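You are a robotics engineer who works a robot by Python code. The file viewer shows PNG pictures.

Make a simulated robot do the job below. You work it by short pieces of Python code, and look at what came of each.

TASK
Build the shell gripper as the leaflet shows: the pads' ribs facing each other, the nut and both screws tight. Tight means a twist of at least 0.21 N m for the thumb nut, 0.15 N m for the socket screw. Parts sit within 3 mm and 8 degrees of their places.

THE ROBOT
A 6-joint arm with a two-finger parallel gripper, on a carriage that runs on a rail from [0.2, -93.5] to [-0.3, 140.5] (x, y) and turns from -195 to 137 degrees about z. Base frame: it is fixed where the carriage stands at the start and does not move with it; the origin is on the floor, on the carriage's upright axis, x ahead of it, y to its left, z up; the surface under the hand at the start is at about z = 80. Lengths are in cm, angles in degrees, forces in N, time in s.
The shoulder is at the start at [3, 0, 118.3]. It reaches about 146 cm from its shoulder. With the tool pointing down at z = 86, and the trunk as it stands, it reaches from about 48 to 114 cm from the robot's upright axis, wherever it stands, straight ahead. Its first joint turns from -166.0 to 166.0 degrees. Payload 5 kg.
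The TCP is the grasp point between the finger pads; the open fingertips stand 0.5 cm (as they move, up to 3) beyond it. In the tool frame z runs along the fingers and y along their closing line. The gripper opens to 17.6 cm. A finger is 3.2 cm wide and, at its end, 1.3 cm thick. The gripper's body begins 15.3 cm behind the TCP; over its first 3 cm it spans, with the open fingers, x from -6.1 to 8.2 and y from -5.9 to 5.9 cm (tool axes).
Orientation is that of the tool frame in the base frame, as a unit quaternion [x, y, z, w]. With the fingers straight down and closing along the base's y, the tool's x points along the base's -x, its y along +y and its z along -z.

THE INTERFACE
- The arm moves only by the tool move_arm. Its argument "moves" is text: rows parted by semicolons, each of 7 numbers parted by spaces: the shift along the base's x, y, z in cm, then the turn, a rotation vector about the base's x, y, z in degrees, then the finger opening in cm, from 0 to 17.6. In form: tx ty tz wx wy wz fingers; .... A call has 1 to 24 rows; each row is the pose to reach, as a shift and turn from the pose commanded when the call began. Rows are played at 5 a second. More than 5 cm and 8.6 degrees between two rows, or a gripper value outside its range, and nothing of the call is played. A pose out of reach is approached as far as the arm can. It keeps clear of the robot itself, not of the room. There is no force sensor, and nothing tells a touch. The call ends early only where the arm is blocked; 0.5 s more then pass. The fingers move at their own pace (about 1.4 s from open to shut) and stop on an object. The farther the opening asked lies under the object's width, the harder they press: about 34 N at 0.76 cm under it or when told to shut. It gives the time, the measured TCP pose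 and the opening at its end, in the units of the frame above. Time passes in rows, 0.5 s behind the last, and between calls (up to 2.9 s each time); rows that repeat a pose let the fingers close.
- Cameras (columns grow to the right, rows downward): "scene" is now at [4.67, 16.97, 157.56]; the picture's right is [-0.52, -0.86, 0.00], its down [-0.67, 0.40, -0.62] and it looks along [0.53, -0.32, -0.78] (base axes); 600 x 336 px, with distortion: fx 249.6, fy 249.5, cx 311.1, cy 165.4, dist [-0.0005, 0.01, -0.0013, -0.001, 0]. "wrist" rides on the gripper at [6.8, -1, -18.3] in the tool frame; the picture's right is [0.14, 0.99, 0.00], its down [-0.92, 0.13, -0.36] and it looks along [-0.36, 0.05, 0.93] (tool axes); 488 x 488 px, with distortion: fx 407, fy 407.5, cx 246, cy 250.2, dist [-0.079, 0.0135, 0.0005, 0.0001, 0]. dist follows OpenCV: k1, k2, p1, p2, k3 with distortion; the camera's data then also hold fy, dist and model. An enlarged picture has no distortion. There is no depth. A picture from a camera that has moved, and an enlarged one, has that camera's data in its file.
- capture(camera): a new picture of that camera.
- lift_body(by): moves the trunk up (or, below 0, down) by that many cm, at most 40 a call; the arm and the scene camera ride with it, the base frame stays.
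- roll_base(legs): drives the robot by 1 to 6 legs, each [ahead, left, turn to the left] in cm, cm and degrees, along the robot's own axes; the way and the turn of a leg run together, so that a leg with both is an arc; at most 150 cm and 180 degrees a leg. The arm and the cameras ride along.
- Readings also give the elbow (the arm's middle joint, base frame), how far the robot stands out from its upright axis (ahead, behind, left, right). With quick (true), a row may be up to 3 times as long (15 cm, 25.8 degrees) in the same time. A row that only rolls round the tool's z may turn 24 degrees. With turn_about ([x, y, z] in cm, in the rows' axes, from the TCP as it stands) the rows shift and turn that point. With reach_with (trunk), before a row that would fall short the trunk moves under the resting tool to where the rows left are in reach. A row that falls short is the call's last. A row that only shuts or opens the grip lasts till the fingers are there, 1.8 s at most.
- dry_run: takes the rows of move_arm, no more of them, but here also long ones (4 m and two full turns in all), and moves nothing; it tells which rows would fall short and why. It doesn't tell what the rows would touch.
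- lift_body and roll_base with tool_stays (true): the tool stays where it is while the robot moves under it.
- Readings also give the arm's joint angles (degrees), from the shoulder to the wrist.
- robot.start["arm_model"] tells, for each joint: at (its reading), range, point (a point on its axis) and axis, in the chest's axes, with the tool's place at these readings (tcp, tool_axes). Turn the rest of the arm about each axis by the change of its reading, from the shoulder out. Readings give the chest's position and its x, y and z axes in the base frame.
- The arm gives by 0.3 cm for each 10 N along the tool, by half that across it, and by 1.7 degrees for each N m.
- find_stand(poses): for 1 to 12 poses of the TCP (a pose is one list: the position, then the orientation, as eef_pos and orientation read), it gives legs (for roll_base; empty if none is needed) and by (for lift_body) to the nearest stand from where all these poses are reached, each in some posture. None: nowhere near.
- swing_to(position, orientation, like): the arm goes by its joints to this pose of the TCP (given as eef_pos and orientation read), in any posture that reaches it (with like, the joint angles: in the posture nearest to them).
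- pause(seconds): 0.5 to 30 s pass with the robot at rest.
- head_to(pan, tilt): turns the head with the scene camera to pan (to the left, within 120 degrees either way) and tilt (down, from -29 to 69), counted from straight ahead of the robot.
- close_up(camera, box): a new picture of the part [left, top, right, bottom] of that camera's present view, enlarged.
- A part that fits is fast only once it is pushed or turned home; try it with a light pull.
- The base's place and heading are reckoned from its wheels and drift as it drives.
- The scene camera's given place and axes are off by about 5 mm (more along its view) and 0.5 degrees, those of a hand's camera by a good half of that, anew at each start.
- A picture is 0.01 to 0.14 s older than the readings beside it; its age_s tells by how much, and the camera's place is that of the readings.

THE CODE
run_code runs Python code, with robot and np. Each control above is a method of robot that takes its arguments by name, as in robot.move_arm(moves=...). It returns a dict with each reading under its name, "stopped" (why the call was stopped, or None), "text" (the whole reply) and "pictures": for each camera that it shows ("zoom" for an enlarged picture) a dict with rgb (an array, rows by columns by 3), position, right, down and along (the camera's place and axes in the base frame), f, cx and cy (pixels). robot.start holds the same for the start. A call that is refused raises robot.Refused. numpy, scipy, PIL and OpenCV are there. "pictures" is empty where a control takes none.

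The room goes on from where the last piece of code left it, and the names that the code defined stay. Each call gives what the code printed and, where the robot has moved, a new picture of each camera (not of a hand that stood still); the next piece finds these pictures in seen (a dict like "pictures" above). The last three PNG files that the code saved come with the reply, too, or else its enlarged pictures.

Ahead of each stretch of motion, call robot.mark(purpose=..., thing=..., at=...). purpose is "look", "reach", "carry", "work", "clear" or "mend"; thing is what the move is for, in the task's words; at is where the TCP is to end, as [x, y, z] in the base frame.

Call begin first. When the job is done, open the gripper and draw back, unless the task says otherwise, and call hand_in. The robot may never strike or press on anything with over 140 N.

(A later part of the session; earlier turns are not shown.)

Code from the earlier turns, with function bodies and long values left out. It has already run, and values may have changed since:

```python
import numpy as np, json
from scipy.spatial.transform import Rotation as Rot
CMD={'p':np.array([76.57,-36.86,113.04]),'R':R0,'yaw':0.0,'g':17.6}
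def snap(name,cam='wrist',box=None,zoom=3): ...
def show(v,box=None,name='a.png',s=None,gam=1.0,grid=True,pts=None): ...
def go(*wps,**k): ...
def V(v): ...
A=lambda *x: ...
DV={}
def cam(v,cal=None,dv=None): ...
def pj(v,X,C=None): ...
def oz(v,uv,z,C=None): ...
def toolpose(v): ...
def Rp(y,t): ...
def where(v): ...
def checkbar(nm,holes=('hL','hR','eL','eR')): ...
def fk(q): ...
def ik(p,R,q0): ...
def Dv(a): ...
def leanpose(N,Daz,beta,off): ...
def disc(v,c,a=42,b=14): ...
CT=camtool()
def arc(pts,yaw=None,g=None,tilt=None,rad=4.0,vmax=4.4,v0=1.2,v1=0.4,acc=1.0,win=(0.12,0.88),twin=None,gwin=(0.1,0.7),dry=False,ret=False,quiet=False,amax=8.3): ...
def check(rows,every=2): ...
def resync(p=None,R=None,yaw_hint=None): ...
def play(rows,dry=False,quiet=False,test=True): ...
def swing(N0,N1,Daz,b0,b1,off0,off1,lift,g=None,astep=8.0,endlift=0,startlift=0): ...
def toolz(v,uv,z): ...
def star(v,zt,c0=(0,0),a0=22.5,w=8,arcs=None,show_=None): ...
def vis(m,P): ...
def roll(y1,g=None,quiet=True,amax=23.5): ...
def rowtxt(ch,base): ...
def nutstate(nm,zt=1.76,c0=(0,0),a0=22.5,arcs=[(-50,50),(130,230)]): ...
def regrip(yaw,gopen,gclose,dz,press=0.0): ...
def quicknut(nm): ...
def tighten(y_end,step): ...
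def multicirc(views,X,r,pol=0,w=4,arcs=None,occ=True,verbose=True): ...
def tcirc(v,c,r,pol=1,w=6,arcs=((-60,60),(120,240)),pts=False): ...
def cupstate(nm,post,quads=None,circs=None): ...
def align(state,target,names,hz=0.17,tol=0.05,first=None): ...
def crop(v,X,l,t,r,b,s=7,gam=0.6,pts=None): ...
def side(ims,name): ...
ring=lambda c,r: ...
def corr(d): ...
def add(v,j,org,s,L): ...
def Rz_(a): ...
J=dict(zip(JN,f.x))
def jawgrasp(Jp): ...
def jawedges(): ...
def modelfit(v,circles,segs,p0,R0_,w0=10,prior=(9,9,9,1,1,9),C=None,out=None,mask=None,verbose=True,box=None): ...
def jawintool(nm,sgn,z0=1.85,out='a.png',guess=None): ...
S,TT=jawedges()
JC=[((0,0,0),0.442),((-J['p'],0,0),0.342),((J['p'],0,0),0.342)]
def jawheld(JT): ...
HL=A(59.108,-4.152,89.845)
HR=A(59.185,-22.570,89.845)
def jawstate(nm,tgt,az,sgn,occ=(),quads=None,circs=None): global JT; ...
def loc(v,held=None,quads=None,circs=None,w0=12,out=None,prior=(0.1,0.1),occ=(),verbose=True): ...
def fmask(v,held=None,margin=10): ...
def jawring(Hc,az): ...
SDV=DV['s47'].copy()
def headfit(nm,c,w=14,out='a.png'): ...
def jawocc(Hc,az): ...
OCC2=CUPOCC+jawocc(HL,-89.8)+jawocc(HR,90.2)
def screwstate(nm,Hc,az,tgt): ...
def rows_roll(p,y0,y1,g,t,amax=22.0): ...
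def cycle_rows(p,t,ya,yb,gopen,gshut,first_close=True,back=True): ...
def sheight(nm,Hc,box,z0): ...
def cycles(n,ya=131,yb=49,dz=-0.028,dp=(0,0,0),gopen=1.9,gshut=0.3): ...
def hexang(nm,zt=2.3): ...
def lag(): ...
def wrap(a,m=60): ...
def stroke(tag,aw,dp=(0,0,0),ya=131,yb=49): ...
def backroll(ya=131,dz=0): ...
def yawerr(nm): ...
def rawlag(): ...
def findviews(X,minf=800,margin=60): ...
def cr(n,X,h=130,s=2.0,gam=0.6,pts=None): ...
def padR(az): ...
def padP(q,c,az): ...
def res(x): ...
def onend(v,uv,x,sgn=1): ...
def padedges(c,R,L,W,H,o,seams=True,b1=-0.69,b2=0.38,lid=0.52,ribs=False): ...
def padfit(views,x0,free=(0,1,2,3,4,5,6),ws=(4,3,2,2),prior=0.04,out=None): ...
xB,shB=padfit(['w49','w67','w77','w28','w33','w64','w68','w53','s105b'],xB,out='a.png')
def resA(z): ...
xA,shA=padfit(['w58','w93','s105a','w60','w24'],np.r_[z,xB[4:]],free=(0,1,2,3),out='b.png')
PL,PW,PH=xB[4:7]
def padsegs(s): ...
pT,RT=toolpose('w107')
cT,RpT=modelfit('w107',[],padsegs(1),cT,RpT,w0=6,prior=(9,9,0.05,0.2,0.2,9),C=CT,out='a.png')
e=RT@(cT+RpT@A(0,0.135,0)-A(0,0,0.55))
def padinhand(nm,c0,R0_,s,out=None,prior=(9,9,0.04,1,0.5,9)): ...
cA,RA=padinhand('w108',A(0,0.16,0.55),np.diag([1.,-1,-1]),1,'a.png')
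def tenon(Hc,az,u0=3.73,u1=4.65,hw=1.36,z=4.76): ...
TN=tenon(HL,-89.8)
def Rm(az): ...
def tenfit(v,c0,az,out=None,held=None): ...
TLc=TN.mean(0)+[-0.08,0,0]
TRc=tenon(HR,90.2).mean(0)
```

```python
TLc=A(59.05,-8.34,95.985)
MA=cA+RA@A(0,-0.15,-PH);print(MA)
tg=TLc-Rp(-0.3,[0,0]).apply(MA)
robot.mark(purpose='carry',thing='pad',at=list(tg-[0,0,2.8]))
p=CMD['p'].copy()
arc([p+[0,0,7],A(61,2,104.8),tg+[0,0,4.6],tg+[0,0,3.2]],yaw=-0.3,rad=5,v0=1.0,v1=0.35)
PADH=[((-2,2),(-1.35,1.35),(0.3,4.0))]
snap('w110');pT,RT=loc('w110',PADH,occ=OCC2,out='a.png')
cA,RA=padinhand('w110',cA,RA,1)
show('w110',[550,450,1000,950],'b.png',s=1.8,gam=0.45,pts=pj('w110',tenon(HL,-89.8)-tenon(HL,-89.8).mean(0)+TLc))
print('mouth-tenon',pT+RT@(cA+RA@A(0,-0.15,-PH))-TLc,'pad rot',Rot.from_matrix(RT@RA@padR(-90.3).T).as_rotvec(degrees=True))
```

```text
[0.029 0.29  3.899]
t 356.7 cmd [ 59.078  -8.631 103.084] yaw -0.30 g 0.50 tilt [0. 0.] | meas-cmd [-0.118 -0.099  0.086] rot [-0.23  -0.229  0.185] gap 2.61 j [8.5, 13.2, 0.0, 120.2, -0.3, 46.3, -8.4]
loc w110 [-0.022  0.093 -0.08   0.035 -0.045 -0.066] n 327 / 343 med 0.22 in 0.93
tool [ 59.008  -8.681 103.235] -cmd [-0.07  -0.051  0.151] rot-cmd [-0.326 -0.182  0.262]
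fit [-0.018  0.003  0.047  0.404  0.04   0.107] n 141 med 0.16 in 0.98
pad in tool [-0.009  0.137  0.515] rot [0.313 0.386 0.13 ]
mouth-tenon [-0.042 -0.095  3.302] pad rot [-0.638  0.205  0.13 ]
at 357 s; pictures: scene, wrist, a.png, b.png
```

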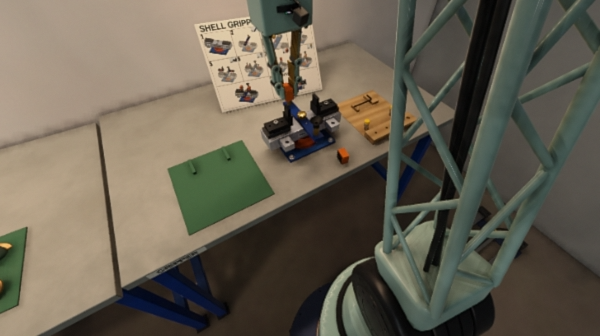

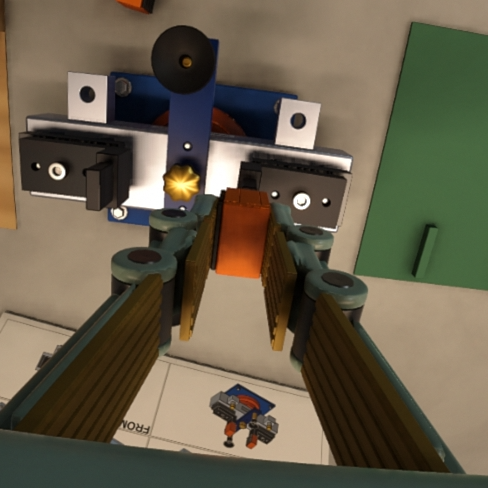

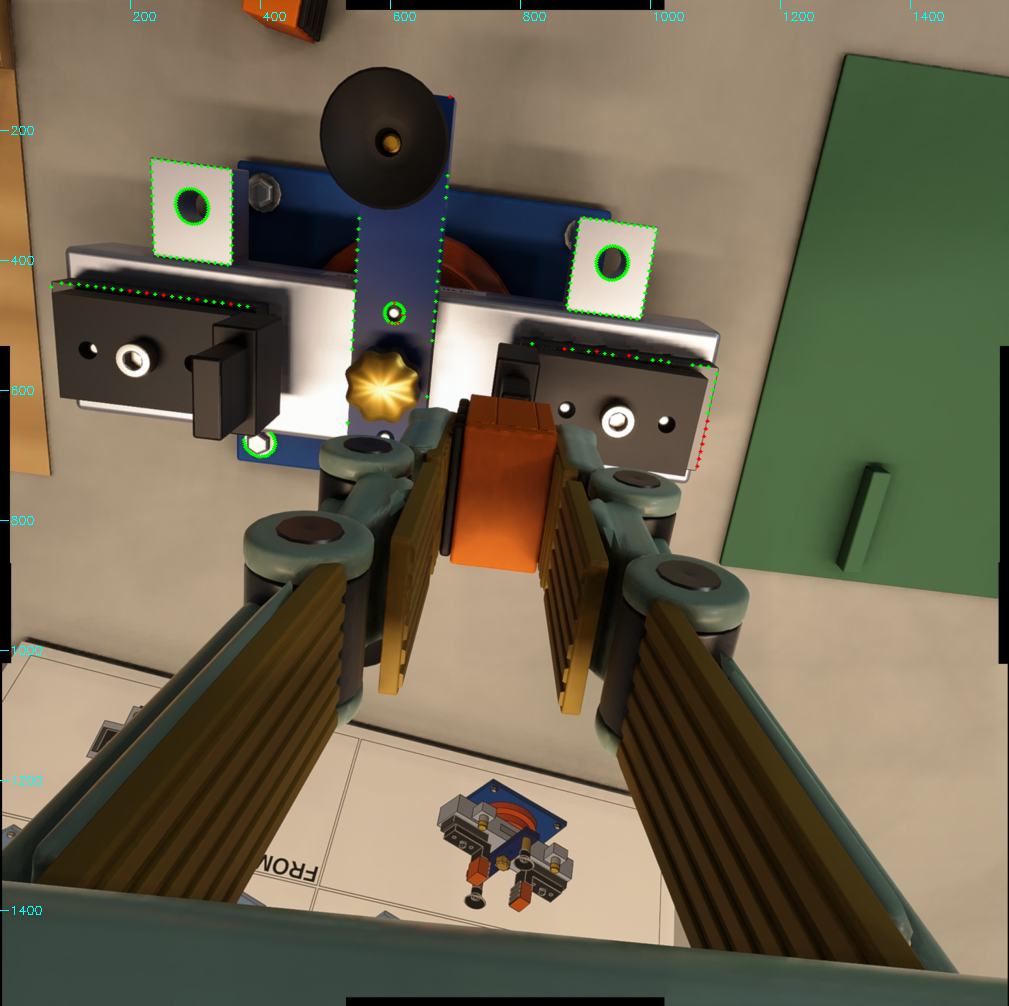

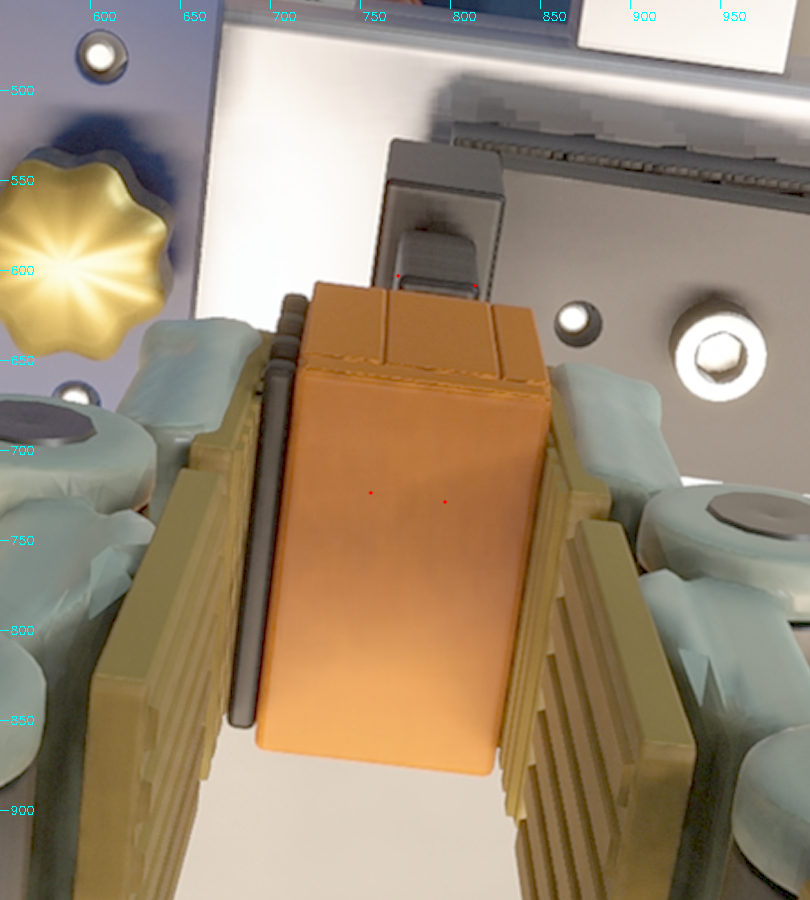

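```python
print([oz('w110',uv,3.88,CT) for uv in((765.7,611),(823,619.5),(724,606),(845,621))])
TRf=tenfit('w110',TRc,90.2)
def padstate(nm,Tc,az,c,R,s,sbox):
    snap(nm);pT,RT=loc(nm,PADH,occ=OCC2)
    c,R=padinhand(nm,c,R,s,prior=(9,9,0.04,0.3,0.3,9))
    d=pT+RT@(c+R@A(0,-0.15,-PH))-Tc
    print('mouth-tenon',d,'pad rot',Rot.from_matrix(RT@R@padR(az).T).as_rotvec(degrees=True))
    snap(nm+'s','scene',sbox,6);DV[nm+'s']=SDV
    side([cr(nm+'s',Tc,h=75,s=5,gam=0.5),show(nm,[640,500,900,760],None,s=2.9,gam=0.5)],'a.png');return d,c,R
go(dict(p=CMD['p']+[0.03,0.06,-1.8],tilt=[0.25,0]),dict(p=CMD['p']+[0.03,0.06,-2.6]),dict(p=CMD['p']+[0.03,0.06,-3.0]))
d,cA,RA=padstate('w111',TLc,-90.3,cA,RA,1,[272,85,312,125])
```

```text
[array([ 1.905, -0.234,  3.88 ]), array([1.886, 0.845, 3.88 ]), array([ 1.897, -1.012,  3.88 ]), array([1.912, 1.255, 3.88 ])]
w110 [ 59.228 -18.368  95.985] 91.17848140536945
t 357.5 cmd [ 59.108  -8.571 100.084] yaw -0.30 g 0.50 tilt [0.25 0.  ] | meas-cmd [-0.208 -0.159  0.016] rot [-0.365 -0.229  0.185] gap 2.61 j [8.5, 15.2, 0.0, 122.1, -0.3, 42.6, -8.4]
loc w111 [-0.094  0.1    0.01   0.063 -0.074 -0.145] n 328 / 342 med 0.24 in 0.91
tool [ 59.083  -8.637 100.143] -cmd [-0.025 -0.067  0.06 ] rot-cmd [-0.498 -0.168  0.231]
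fit [ 0.007  0.    -0.014 -0.259  0.043 -0.029] n 138 med 0.17 in 0.99
pad in tool [-0.003  0.138  0.501] rot [0.054 0.43  0.1  ]
mouth-tenon [ 0.022 -0.03   0.225] pad rot [-0.301  0.262  0.13 ]
at 358 s; pictures: scene, wrist, a.png
```

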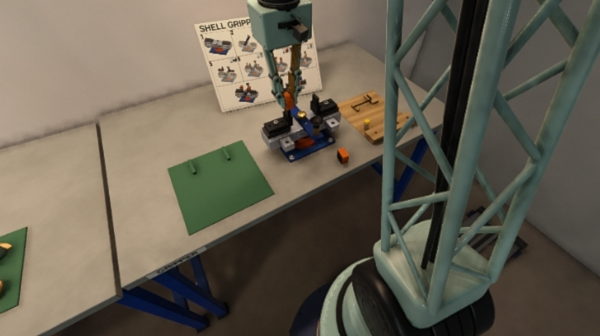

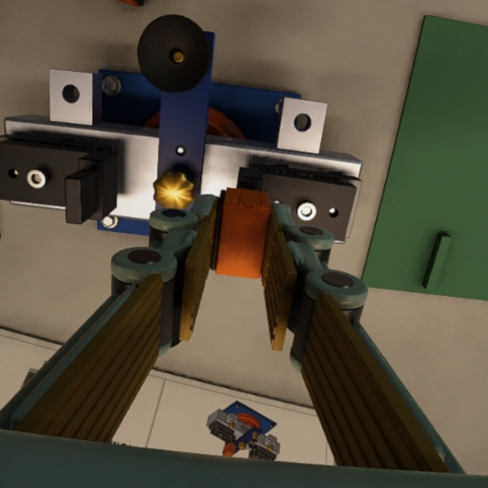

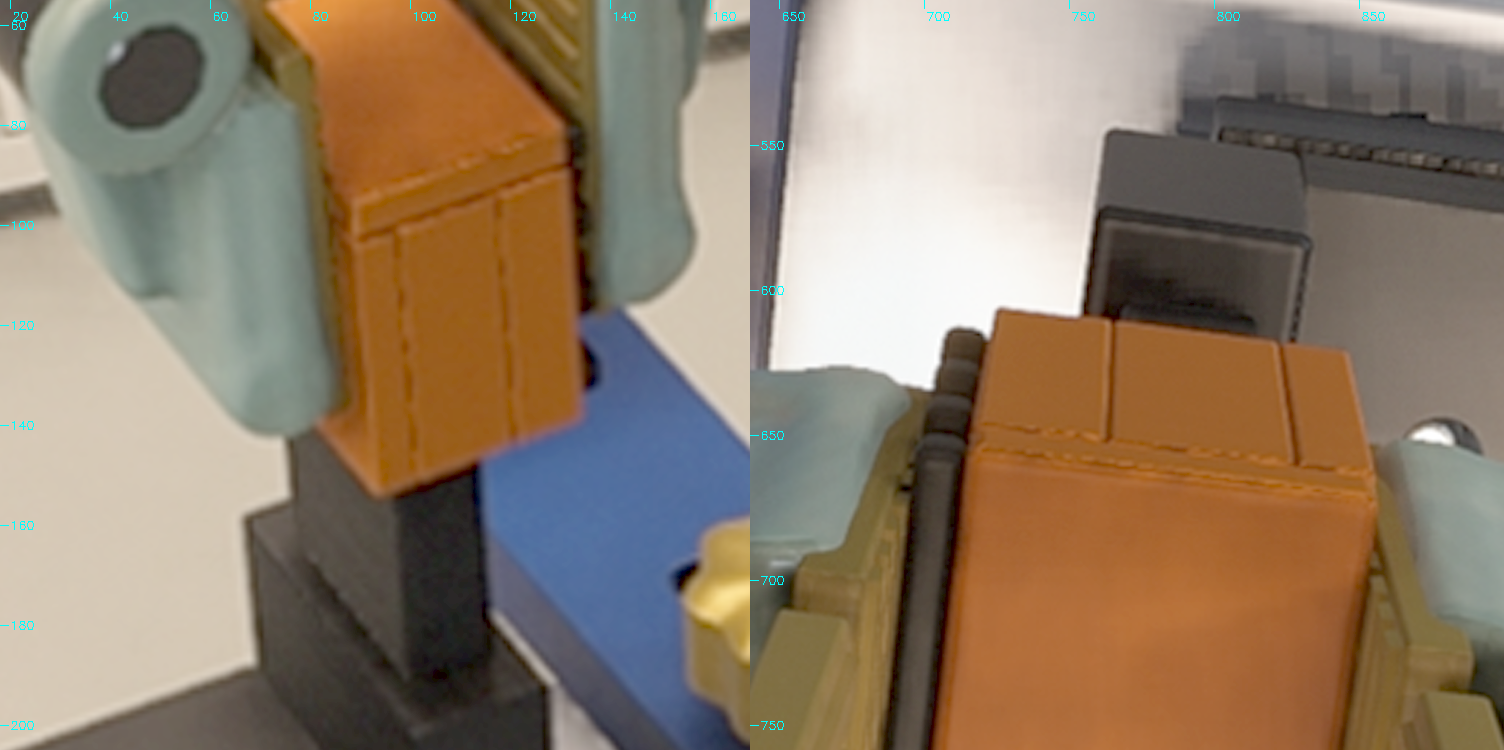

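```python
p0=CMD['p'].copy()
go(dict(p=p0+[0,0.01,-0.25]),dict(p=p0+[0,0.01,-0.5]),dict(p=p0+[0,0.01,-0.75]))
d,cA,RA=padstate('w112',TLc,-90.3,cA,RA,1,[272,85,312,125])
```

```text
t 358.4 cmd [59.108 -8.561 99.334] yaw -0.30 g 0.50 tilt [0.25 0.  ] | meas-cmd [-0.068 -0.059 -0.164] rot [-0.365 -0.115  0.185] gap 2.61 j [8.4, 15.7, 0.0, 122.7, -0.2, 41.4, -8.3]
loc w112 [ 0.059  0.045 -0.011  0.098  0.034 -0.123] n 321 / 332 med 0.24 in 0.91
tool [59.038 -8.595 99.224] -cmd [-0.07  -0.035 -0.11 ] rot-cmd [-0.504 -0.18   0.229]
fit [ 0.003 -0.    -0.006 -0.046 -0.01  -0.03 ] n 138 med 0.16 in 0.99
pad in tool [0.    0.137 0.495] rot [0.008 0.42  0.07 ]
mouth-tenon [-0.024  0.014 -0.688] pad rot [-0.261  0.24   0.158]
at 358 s; pictures: scene, wrist, a.png
```

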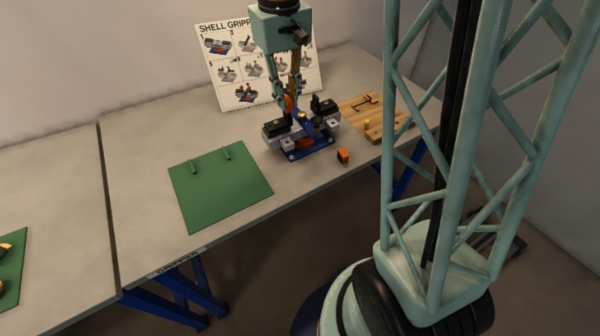

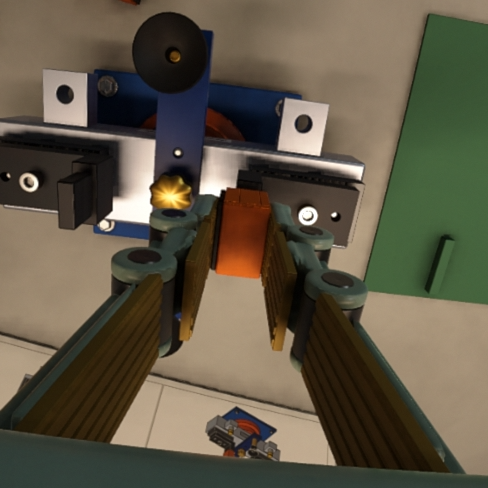

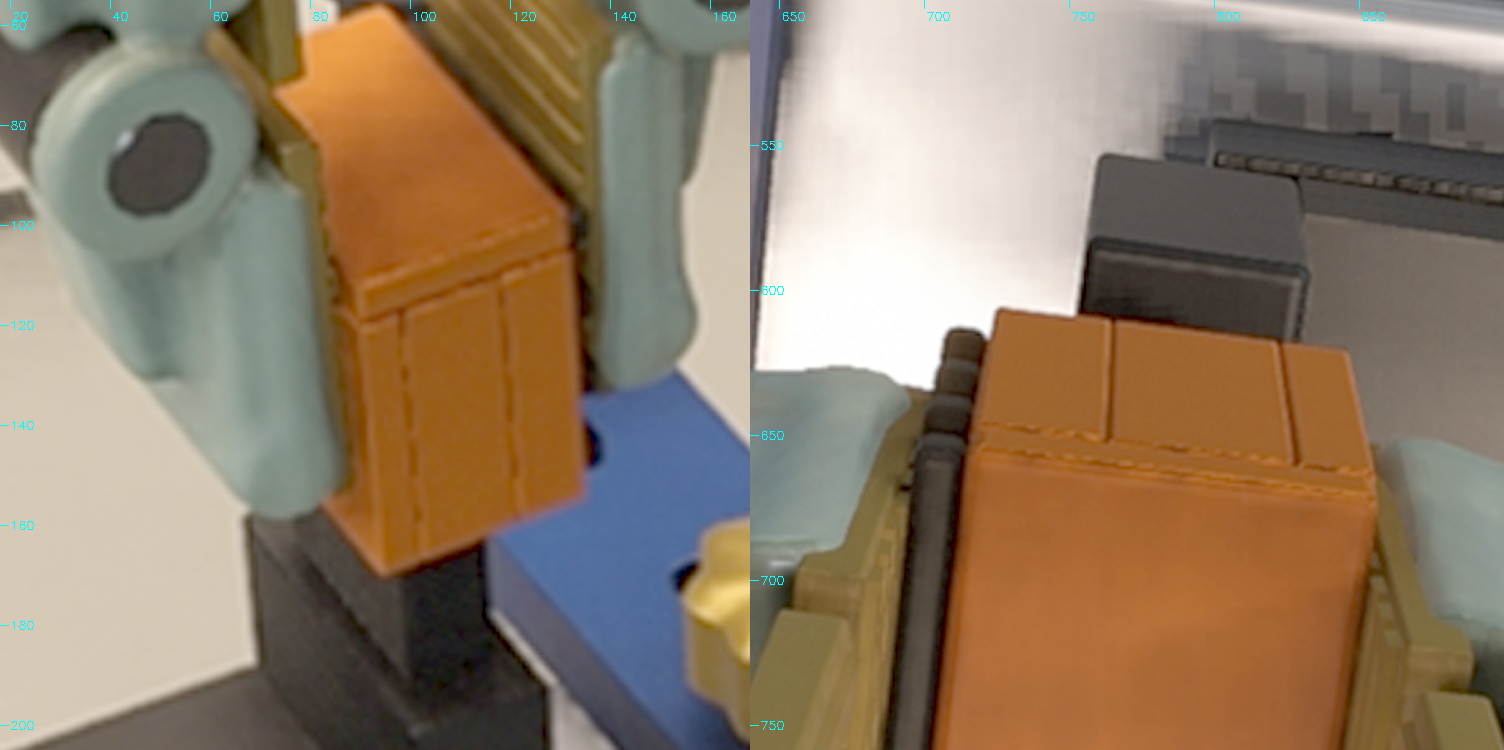

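```python
robot.mark(purpose='work',thing='pad',at=[59.1,-8.56,96.85])
p0=CMD['p'].copy()
go(*[dict(p=A(*p0[:2],z)) for z in(98.8,98.2,97.7,97.3,97.05,96.85)])
d,cA,RA=padstate('w113',TLc,-90.3,cA,RA,1,[272,85,312,125])
show('w113s',[20,100,170,250],'b.png',s=6,gam=0.5)
```

```text
t 359.8 cmd [59.108 -8.561 96.85 ] yaw -0.30 g 0.50 tilt [0.25 0.  ] | meas-cmd [-0.128 -0.189  0.32 ] rot [-0.021 -0.23   0.07 ] gap 2.61 j [8.8, 17.2, 0.0, 123.8, 0.4, 39.0, -9.1]
loc w113 [ 0.025  0.034  0.052  0.076 -0.01  -0.108] n 315 / 325 med 0.25 in 0.87
tool [59.041 -8.637 97.205] -cmd [-0.067 -0.077  0.355] rot-cmd [-0.13  -0.162  0.151]
fit [ 0.001  0.001 -0.007  0.036  0.071 -0.034] n 138 med 0.17 in 1.00
pad in tool [0.001 0.138 0.488] rot [0.044 0.491 0.036]
mouth-tenon [-0.028 -0.003 -2.698] pad rot [0.078 0.33  0.116]
at 360 s; pictures: scene, wrist, a.png, b.png
```

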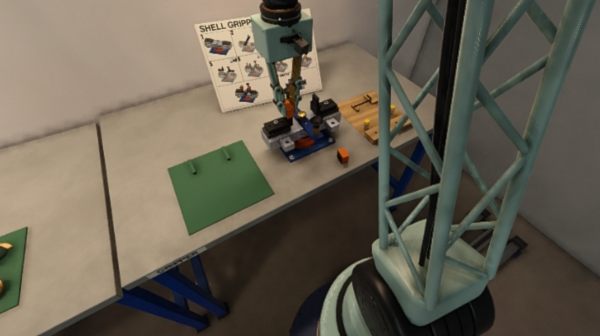

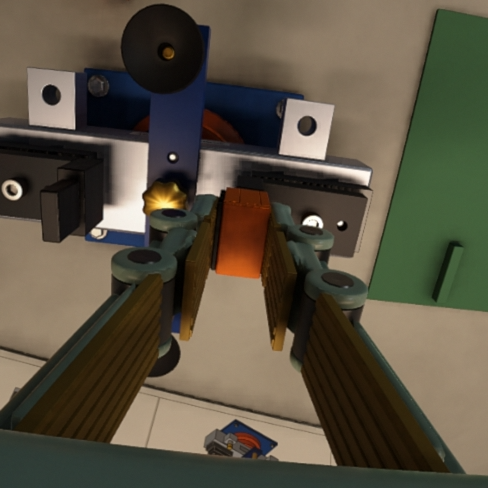

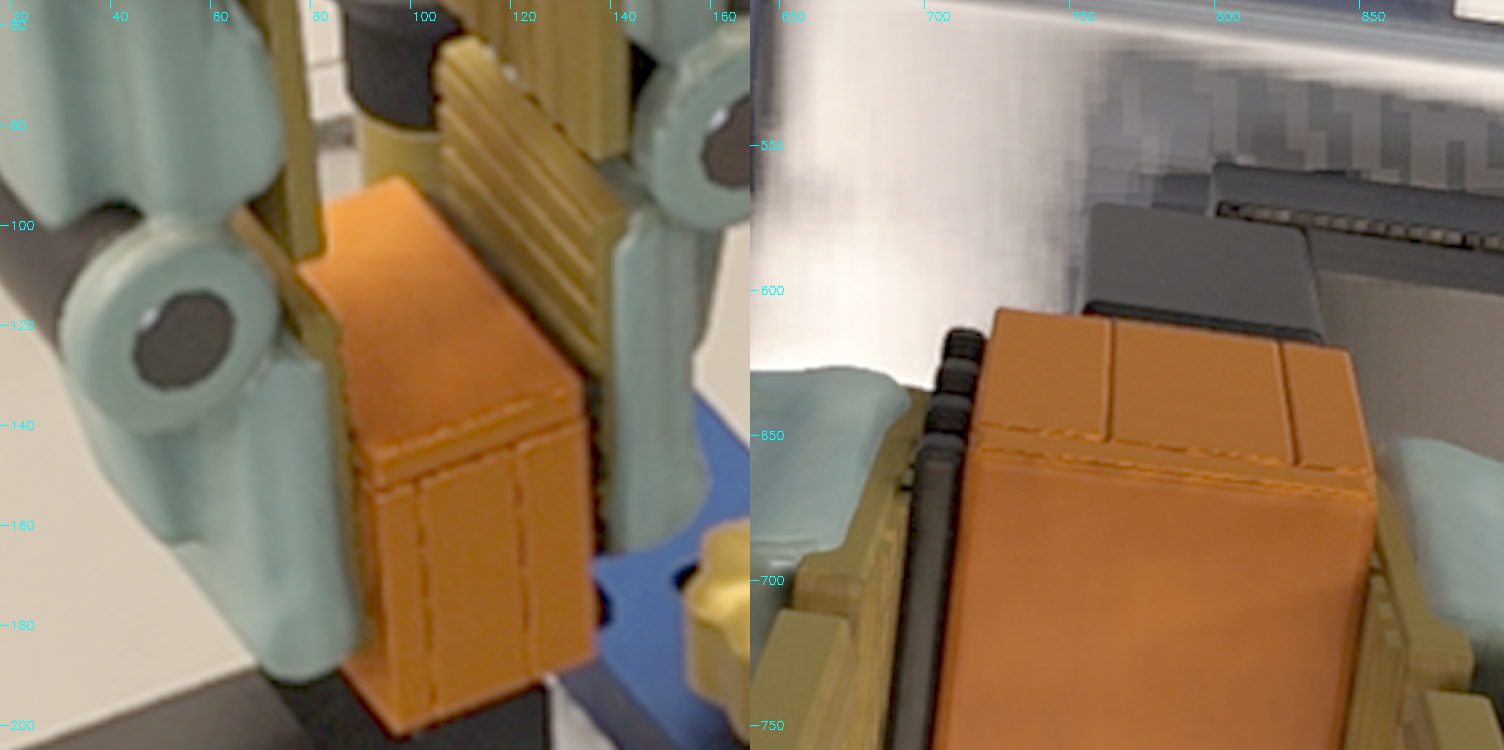

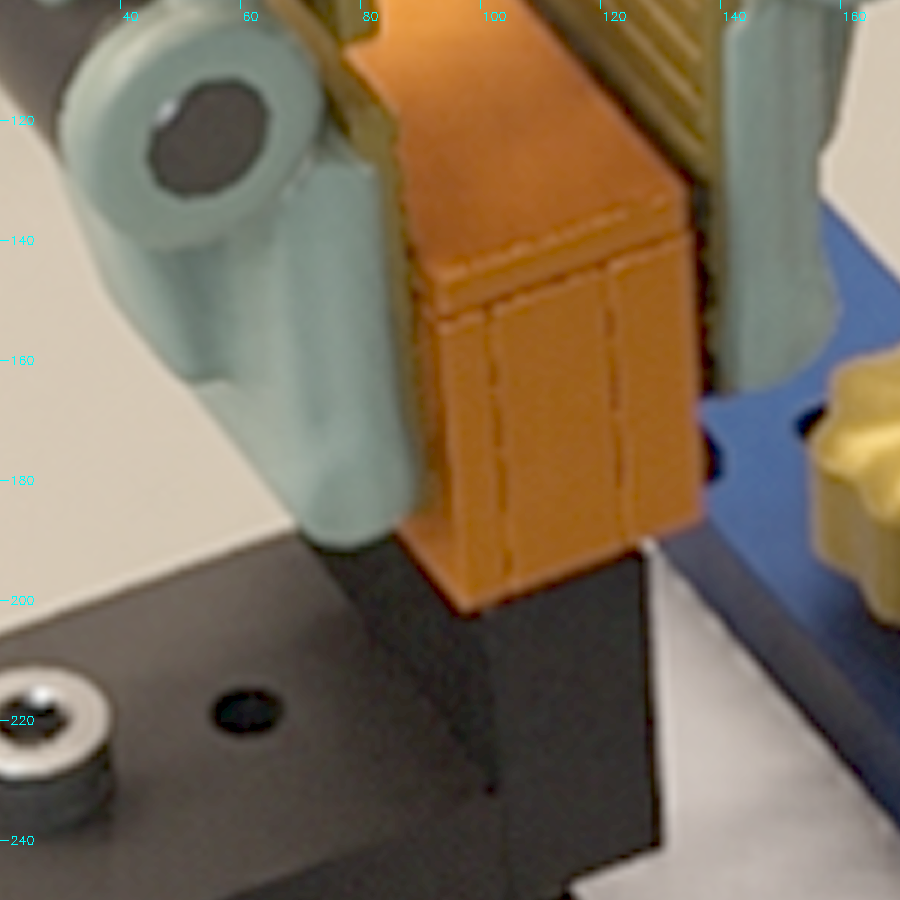

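```python
p0=CMD['p'].copy()
go(*[dict(p=A(*p0[:2],z)) for z in(96.6,96.35)])
d,cA,RA=padstate('w114',TLc,-90.3,cA,RA,1,[272,85,312,125])
show('w114s',[20,100,170,250],'b.png',s=6,gam=0.5)
```

```text
t 360.4 cmd [59.108 -8.561 96.35 ] yaw -0.30 g 0.50 tilt [0.25 0.  ] | meas-cmd [-0.128 -0.199  0.81 ] rot [-0.021 -0.115  0.071] gap 2.61 j [8.7, 17.2, 0.0, 123.7, 0.4, 39.0, -8.9]
loc w114 [ 0.02   0.033  0.054  0.057 -0.017 -0.081] n 316 / 327 med 0.26 in 0.89
tool [59.051 -8.641 97.198] -cmd [-0.057 -0.08   0.848] rot-cmd [-0.151 -0.124  0.057]
fit [ 0.001  0.001 -0.003  0.036  0.021  0.026] n 136 med 0.14 in 0.99
pad in tool [0.003 0.139 0.485] rot [0.08  0.512 0.062]
mouth-tenon [-0.023 -0.01  -2.702] pad rot [ 0.022  0.389 -0.004]
at 360 s; pictures: scene, wrist, a.png, b.png
```

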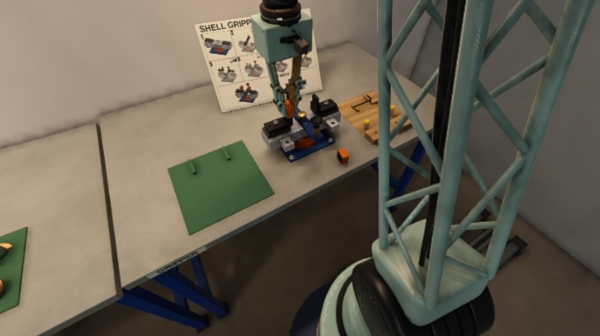

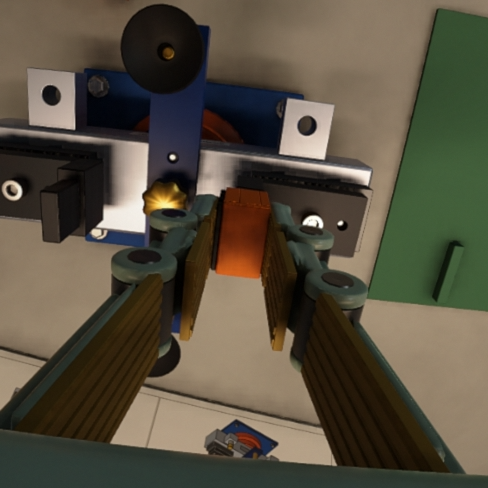

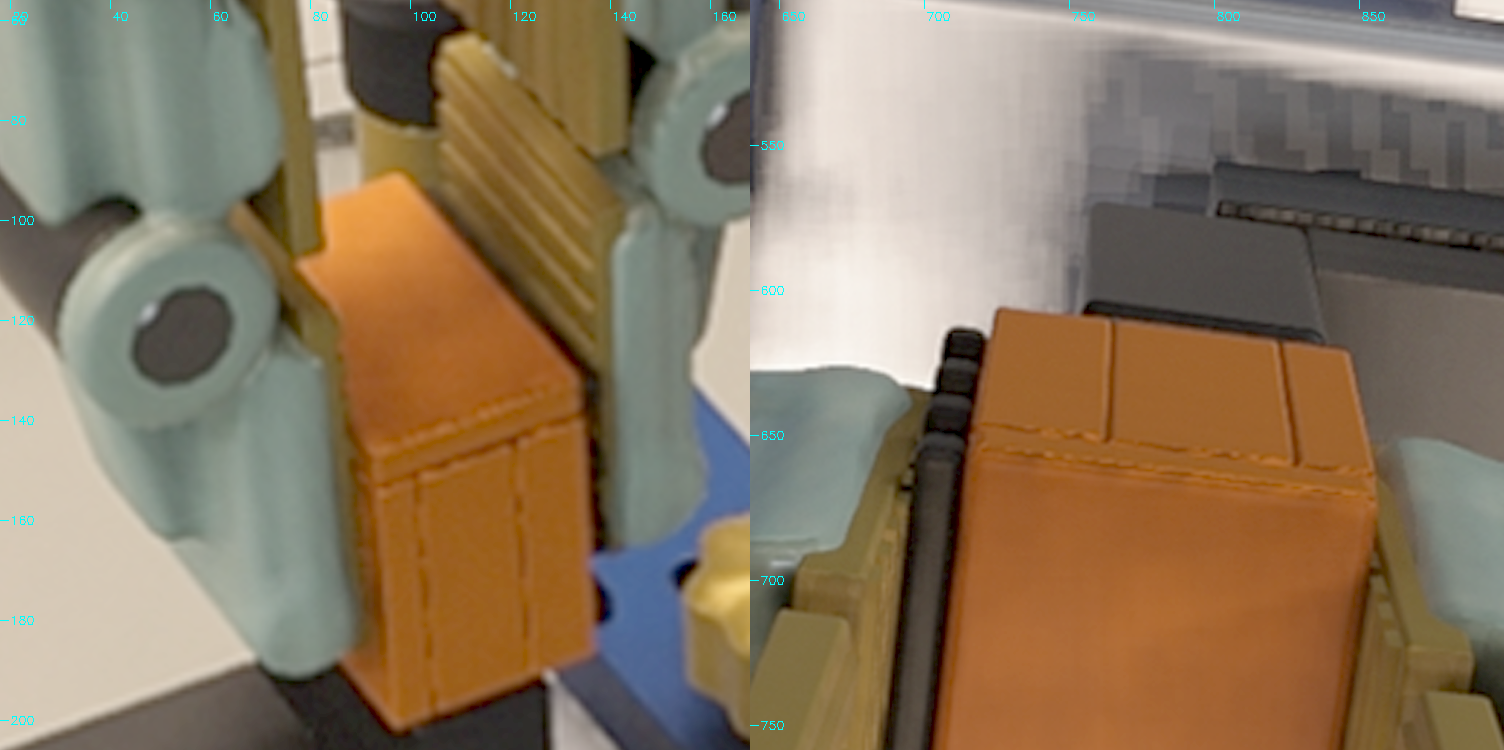

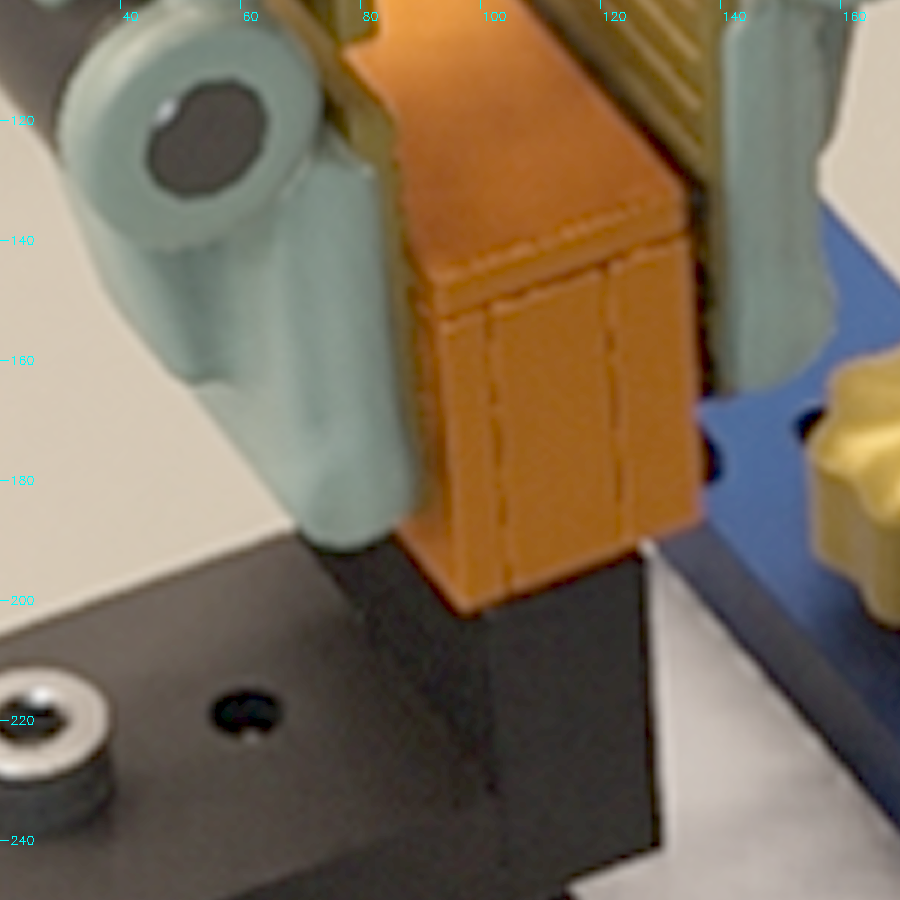

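```python
p0=CMD['p'].copy()
robot.mark(purpose='clear',thing='pad',at=[59.1,-8.56,101.5])
go(dict(p=A(*p0[:2],97.15)),dict(g=4.2),quiet=True)
GB=padP(A(0,0.15,0),xB[:3],xB[3])[0]+[0,0,0.52];yB=xB[3]-90
robot.mark(purpose='reach',thing='pad',at=list(GB))
arc([A(*p0[:2],103),A(*GB[:2],101.5),GB+[0,0,0.7]],yaw=yB,g=4.8,tilt=[0,0],rad=4,win=(0.2,0.6),gwin=(0.2,0.5))
snap('w115');pT,RT=where('w115')
cT=(xB[:3]-pT)@RT;RpT=RT.T@padR(xB[3])
cT,RpT=modelfit('w115',[],padsegs(-1),cT,RpT,w0=10,prior=(9,9,0.05,0.2,0.2,9),C=CT,out='a.png')
print(cT,RpT, 'grip centre in tool',cT+RpT@A(0,0.14,0))
e=RT@(cT+RpT@A(0,0.14,0)-A(0,0,0.52));print(e)
```

```text
t 364.5 cmd [ 44.282 -19.802  84.439] yaw -10.02 g 4.80 tilt [0. 0.] | meas-cmd [ 0.088 -0.138 -0.049] rot [-0.353 -0.084  0.264] gap 4.81 j [25.3, 22.2, 0.0, 142.2, -1.1, 15.3, -14.5]
tool [ 44.249 -19.833  84.278] -cmd [-0.032 -0.031 -0.161] rot-cmd [-0.363 -0.138  0.062]
fit [ 0.143  0.004  0.139 -0.036 -0.087  0.252] n 149 med 0.20 in 0.82
[ 0.12  -0.104  1.199] [[-1.    -0.005 -0.002]
 [-0.005  1.    -0.006]
 [ 0.002 -0.006 -1.   ]] grip centre in tool [0.119 0.036 1.198]
[-0.11   0.052 -0.678]
at 364 s; pictures: scene, wrist, a.png
```

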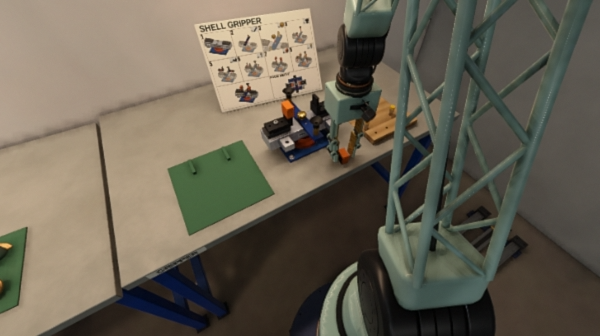

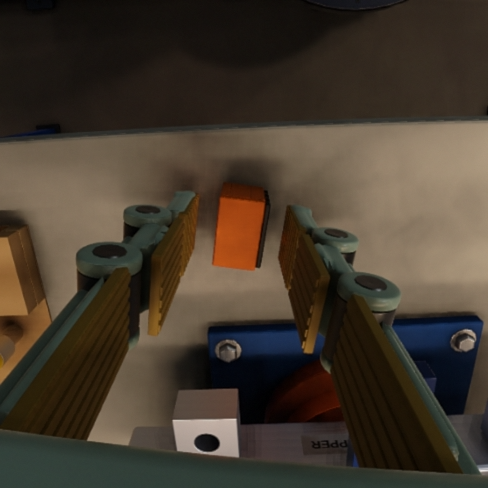

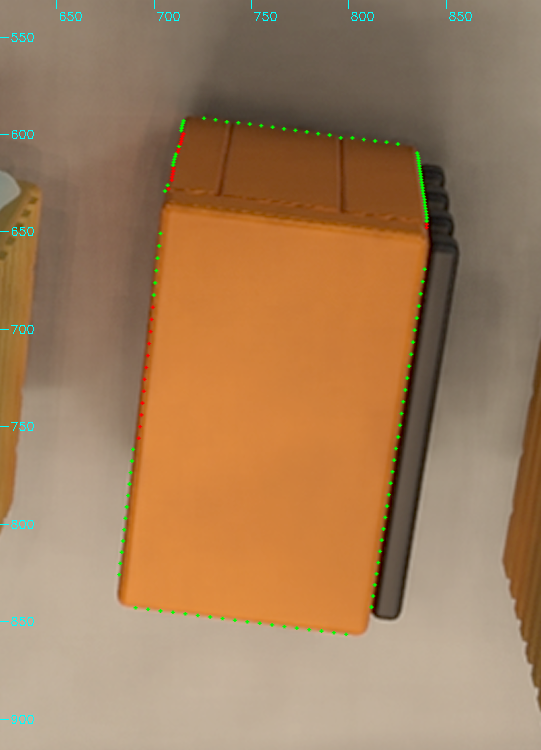

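```python
go(dict(d=[*corr(e),e[2]],g=3.8),dict(g=0.5),dict(g=0.5))
snap('w116');cB,RB=padinhand('w116',A(0,-0.14,0.5),np.diag([-1.,1,-1]),-1,'a.png')
for v in('w111','w112','w113'): tenfit(v,TRc+[0.05,0,0],91)
```

```text
t 365.5 cmd [ 44.208 -19.767  83.76 ] yaw -10.02 g 0.50 tilt [0. 0.] | meas-cmd [-0.048 -0.053 -0.   ] rot [-0.477 -0.188  0.035] gap 2.6 j [25.2, 22.9, 0.0, 142.7, -1.2, 14.2, -14.3]
fit [-0.025 -0.044 -0.032 -0.581 -0.014  0.014] n 142 med 0.17 in 0.96
pad in tool [-0.025 -0.184  0.468] rot [-0.581 -0.014  0.014]
w111 [ 59.227 -18.367  95.985] 91.30278262099137
w112 [ 59.226 -18.364  95.985] 91.31807629779156
w113 [ 59.225 -18.361  95.985] 91.48369466165266
at 366 s; pictures: scene, wrist, a.png
```

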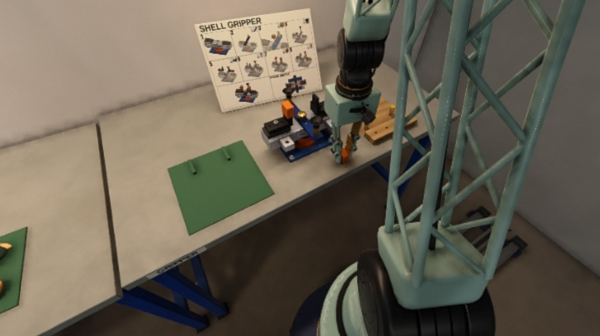

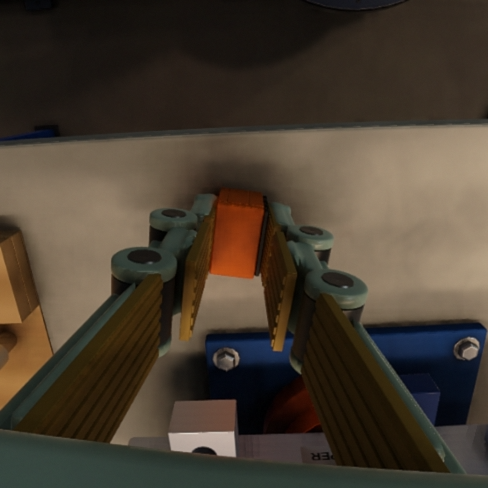

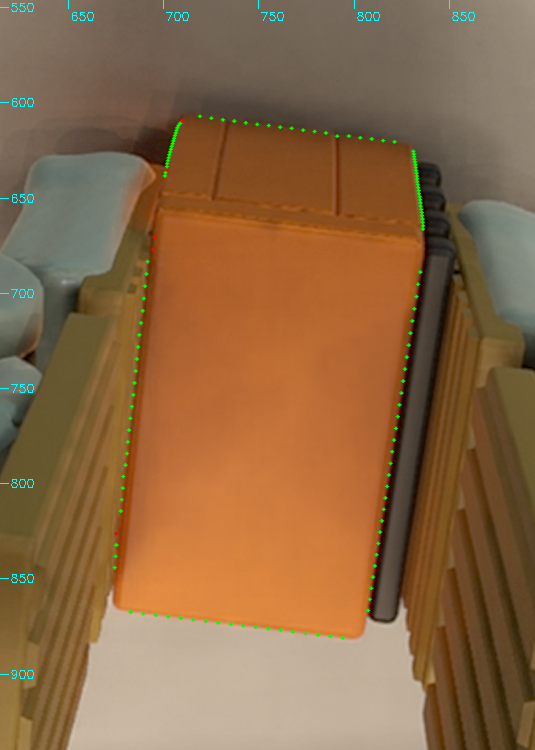

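```python
TRc=A(59.227,-18.365,95.985)
MB=cB+RB@A(0,-0.15,-PH);print(MB)
tg=TRc-Rp(1.2,[0.3,0]).apply(MB)+[0.04,0.05,0]
robot.mark(purpose='carry',thing='pad',at=list(tg-[0,0,2.7]))
p=CMD['p'].copy()
arc([A(*p[:2],103.3),tg+[0,0,4.0],tg+[0,0,1.2]],yaw=1.2,tilt=[0.3,0],rad=4,v0=1.0,v1=0.3,win=(0.3,0.8))
d,cB,RB=padstate('w117',TRc,91.3,cB,RB,-1,[298,76,338,116])
show('w117',[550,450,1000,950],'b.png',s=1.8,gam=0.45,pts=pj('w117',np.vstack([tenon(HR,91.3,z=zz)-tenon(HR,91.3).mean(0)+TRc for zz in(4.76,1.98)])))
```

```text
[-0.025 -0.299  3.9  ]
t 368.5 cmd [ 59.235 -18.037 101.086] yaw 1.20 g 0.50 tilt [0.3 0. ] | meas-cmd [-0.065 -0.093  0.044] rot [-0.068 -0.226 -0.169] gap 2.6 j [17.8, 16.2, 0.0, 118.8, 0.5, 44.8, -19.3]
loc w117 [-0.079  0.073 -0.053 -0.089 -0.055 -0.071] n 327 / 347 med 0.18 in 0.94
tool [ 59.248 -18.011 101.173] -cmd [0.013 0.026 0.086] rot-cmd [-0.205 -0.459 -0.187]
fit [ 0.002 -0.002 -0.007  0.058  0.03   0.034] n 144 med 0.20 in 0.96
pad in tool [-0.023 -0.186  0.461] rot [-0.523  0.015  0.047]
mouth-tenon [0.079 0.056 1.294] pad rot [ 0.619 -0.433 -0.331]
at 369 s; pictures: scene, wrist, a.png, b.png
```

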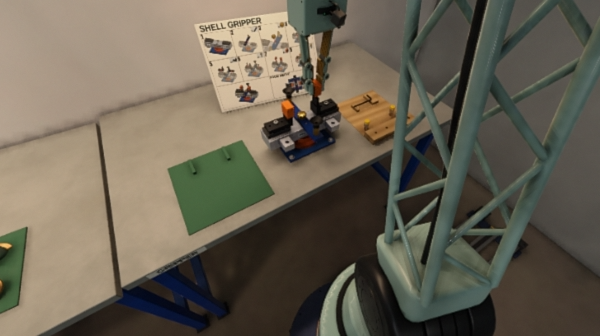

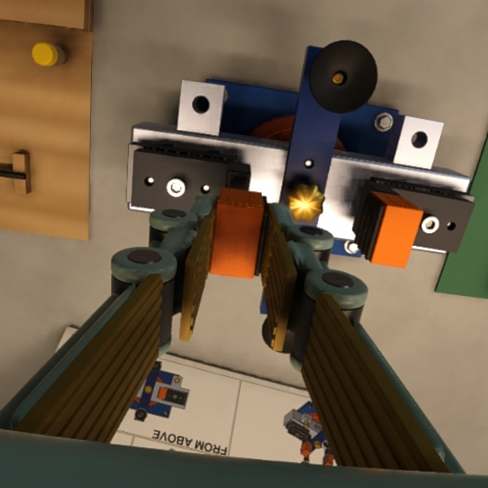

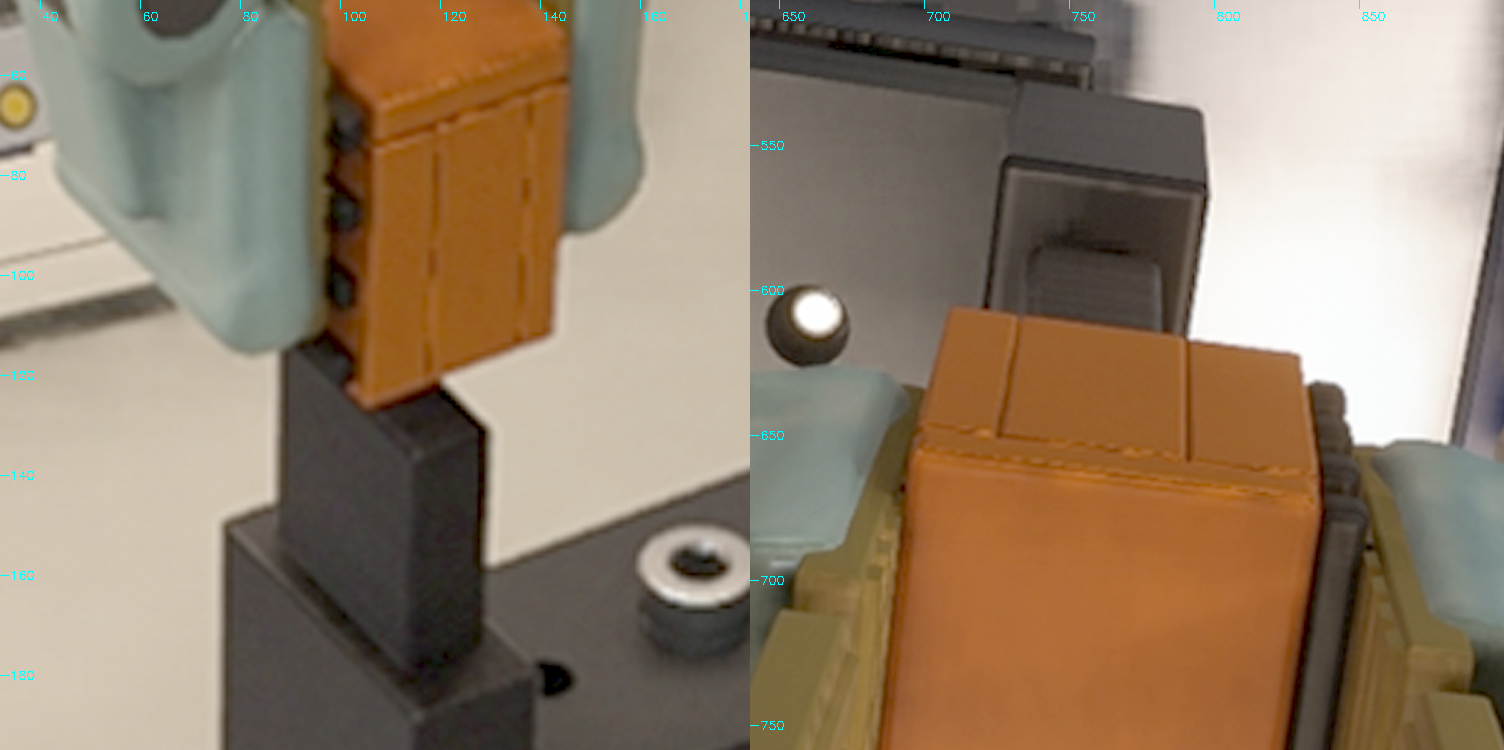

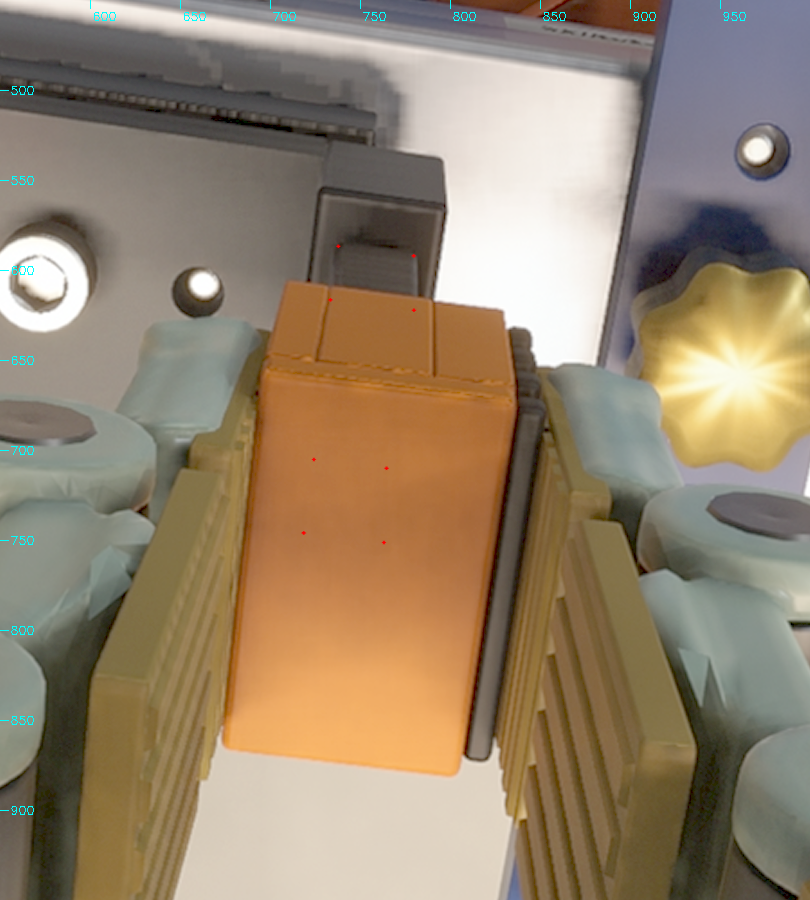

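```python
print([oz('w117',uv,3.88,CT) for uv in((732.5,610),(790.3,617.5))], cB+RB@A(0,-0.15,-PH))
p0=CMD['p'].copy()
go(dict(p=p0+[-0.05,-0.035,-0.6],tilt=[0.1,0.1]),dict(p=p0+[-0.05,-0.035,-1.05]))
d,cB,RB=padstate('w118',TRc,91.3,cB,RB,-1,[298,76,338,116])
```

```text
[array([ 1.843, -0.847,  3.88 ]), array([1.844, 0.236, 3.88 ])] [-0.022 -0.305  3.893]
t 369.3 cmd [ 59.185 -18.072 100.036] yaw 1.20 g 0.50 tilt [0.1 0.1] | meas-cmd [-0.095 -0.128 -0.046] rot [-0.215 -0.101 -0.169] gap 2.6 j [17.6, 17.0, 0.0, 119.4, -0.2, 43.6, -18.7]
loc w118 [-0.022  0.122 -0.114 -0.098 -0.102 -0.011] n 337 / 349 med 0.19 in 0.92
tool [ 59.21  -18.118  99.998] -cmd [ 0.025 -0.046 -0.038] rot-cmd [-0.354 -0.208 -0.157]
fit [-0.002  0.     0.003 -0.058  0.035  0.001] n 145 med 0.23 in 0.87
pad in tool [-0.024 -0.186  0.464] rot [-0.581  0.05   0.048]
mouth-tenon [ 0.017 -0.071  0.118] pad rot [ 0.325 -0.046 -0.305]
at 369 s; pictures: scene, wrist, a.png
```

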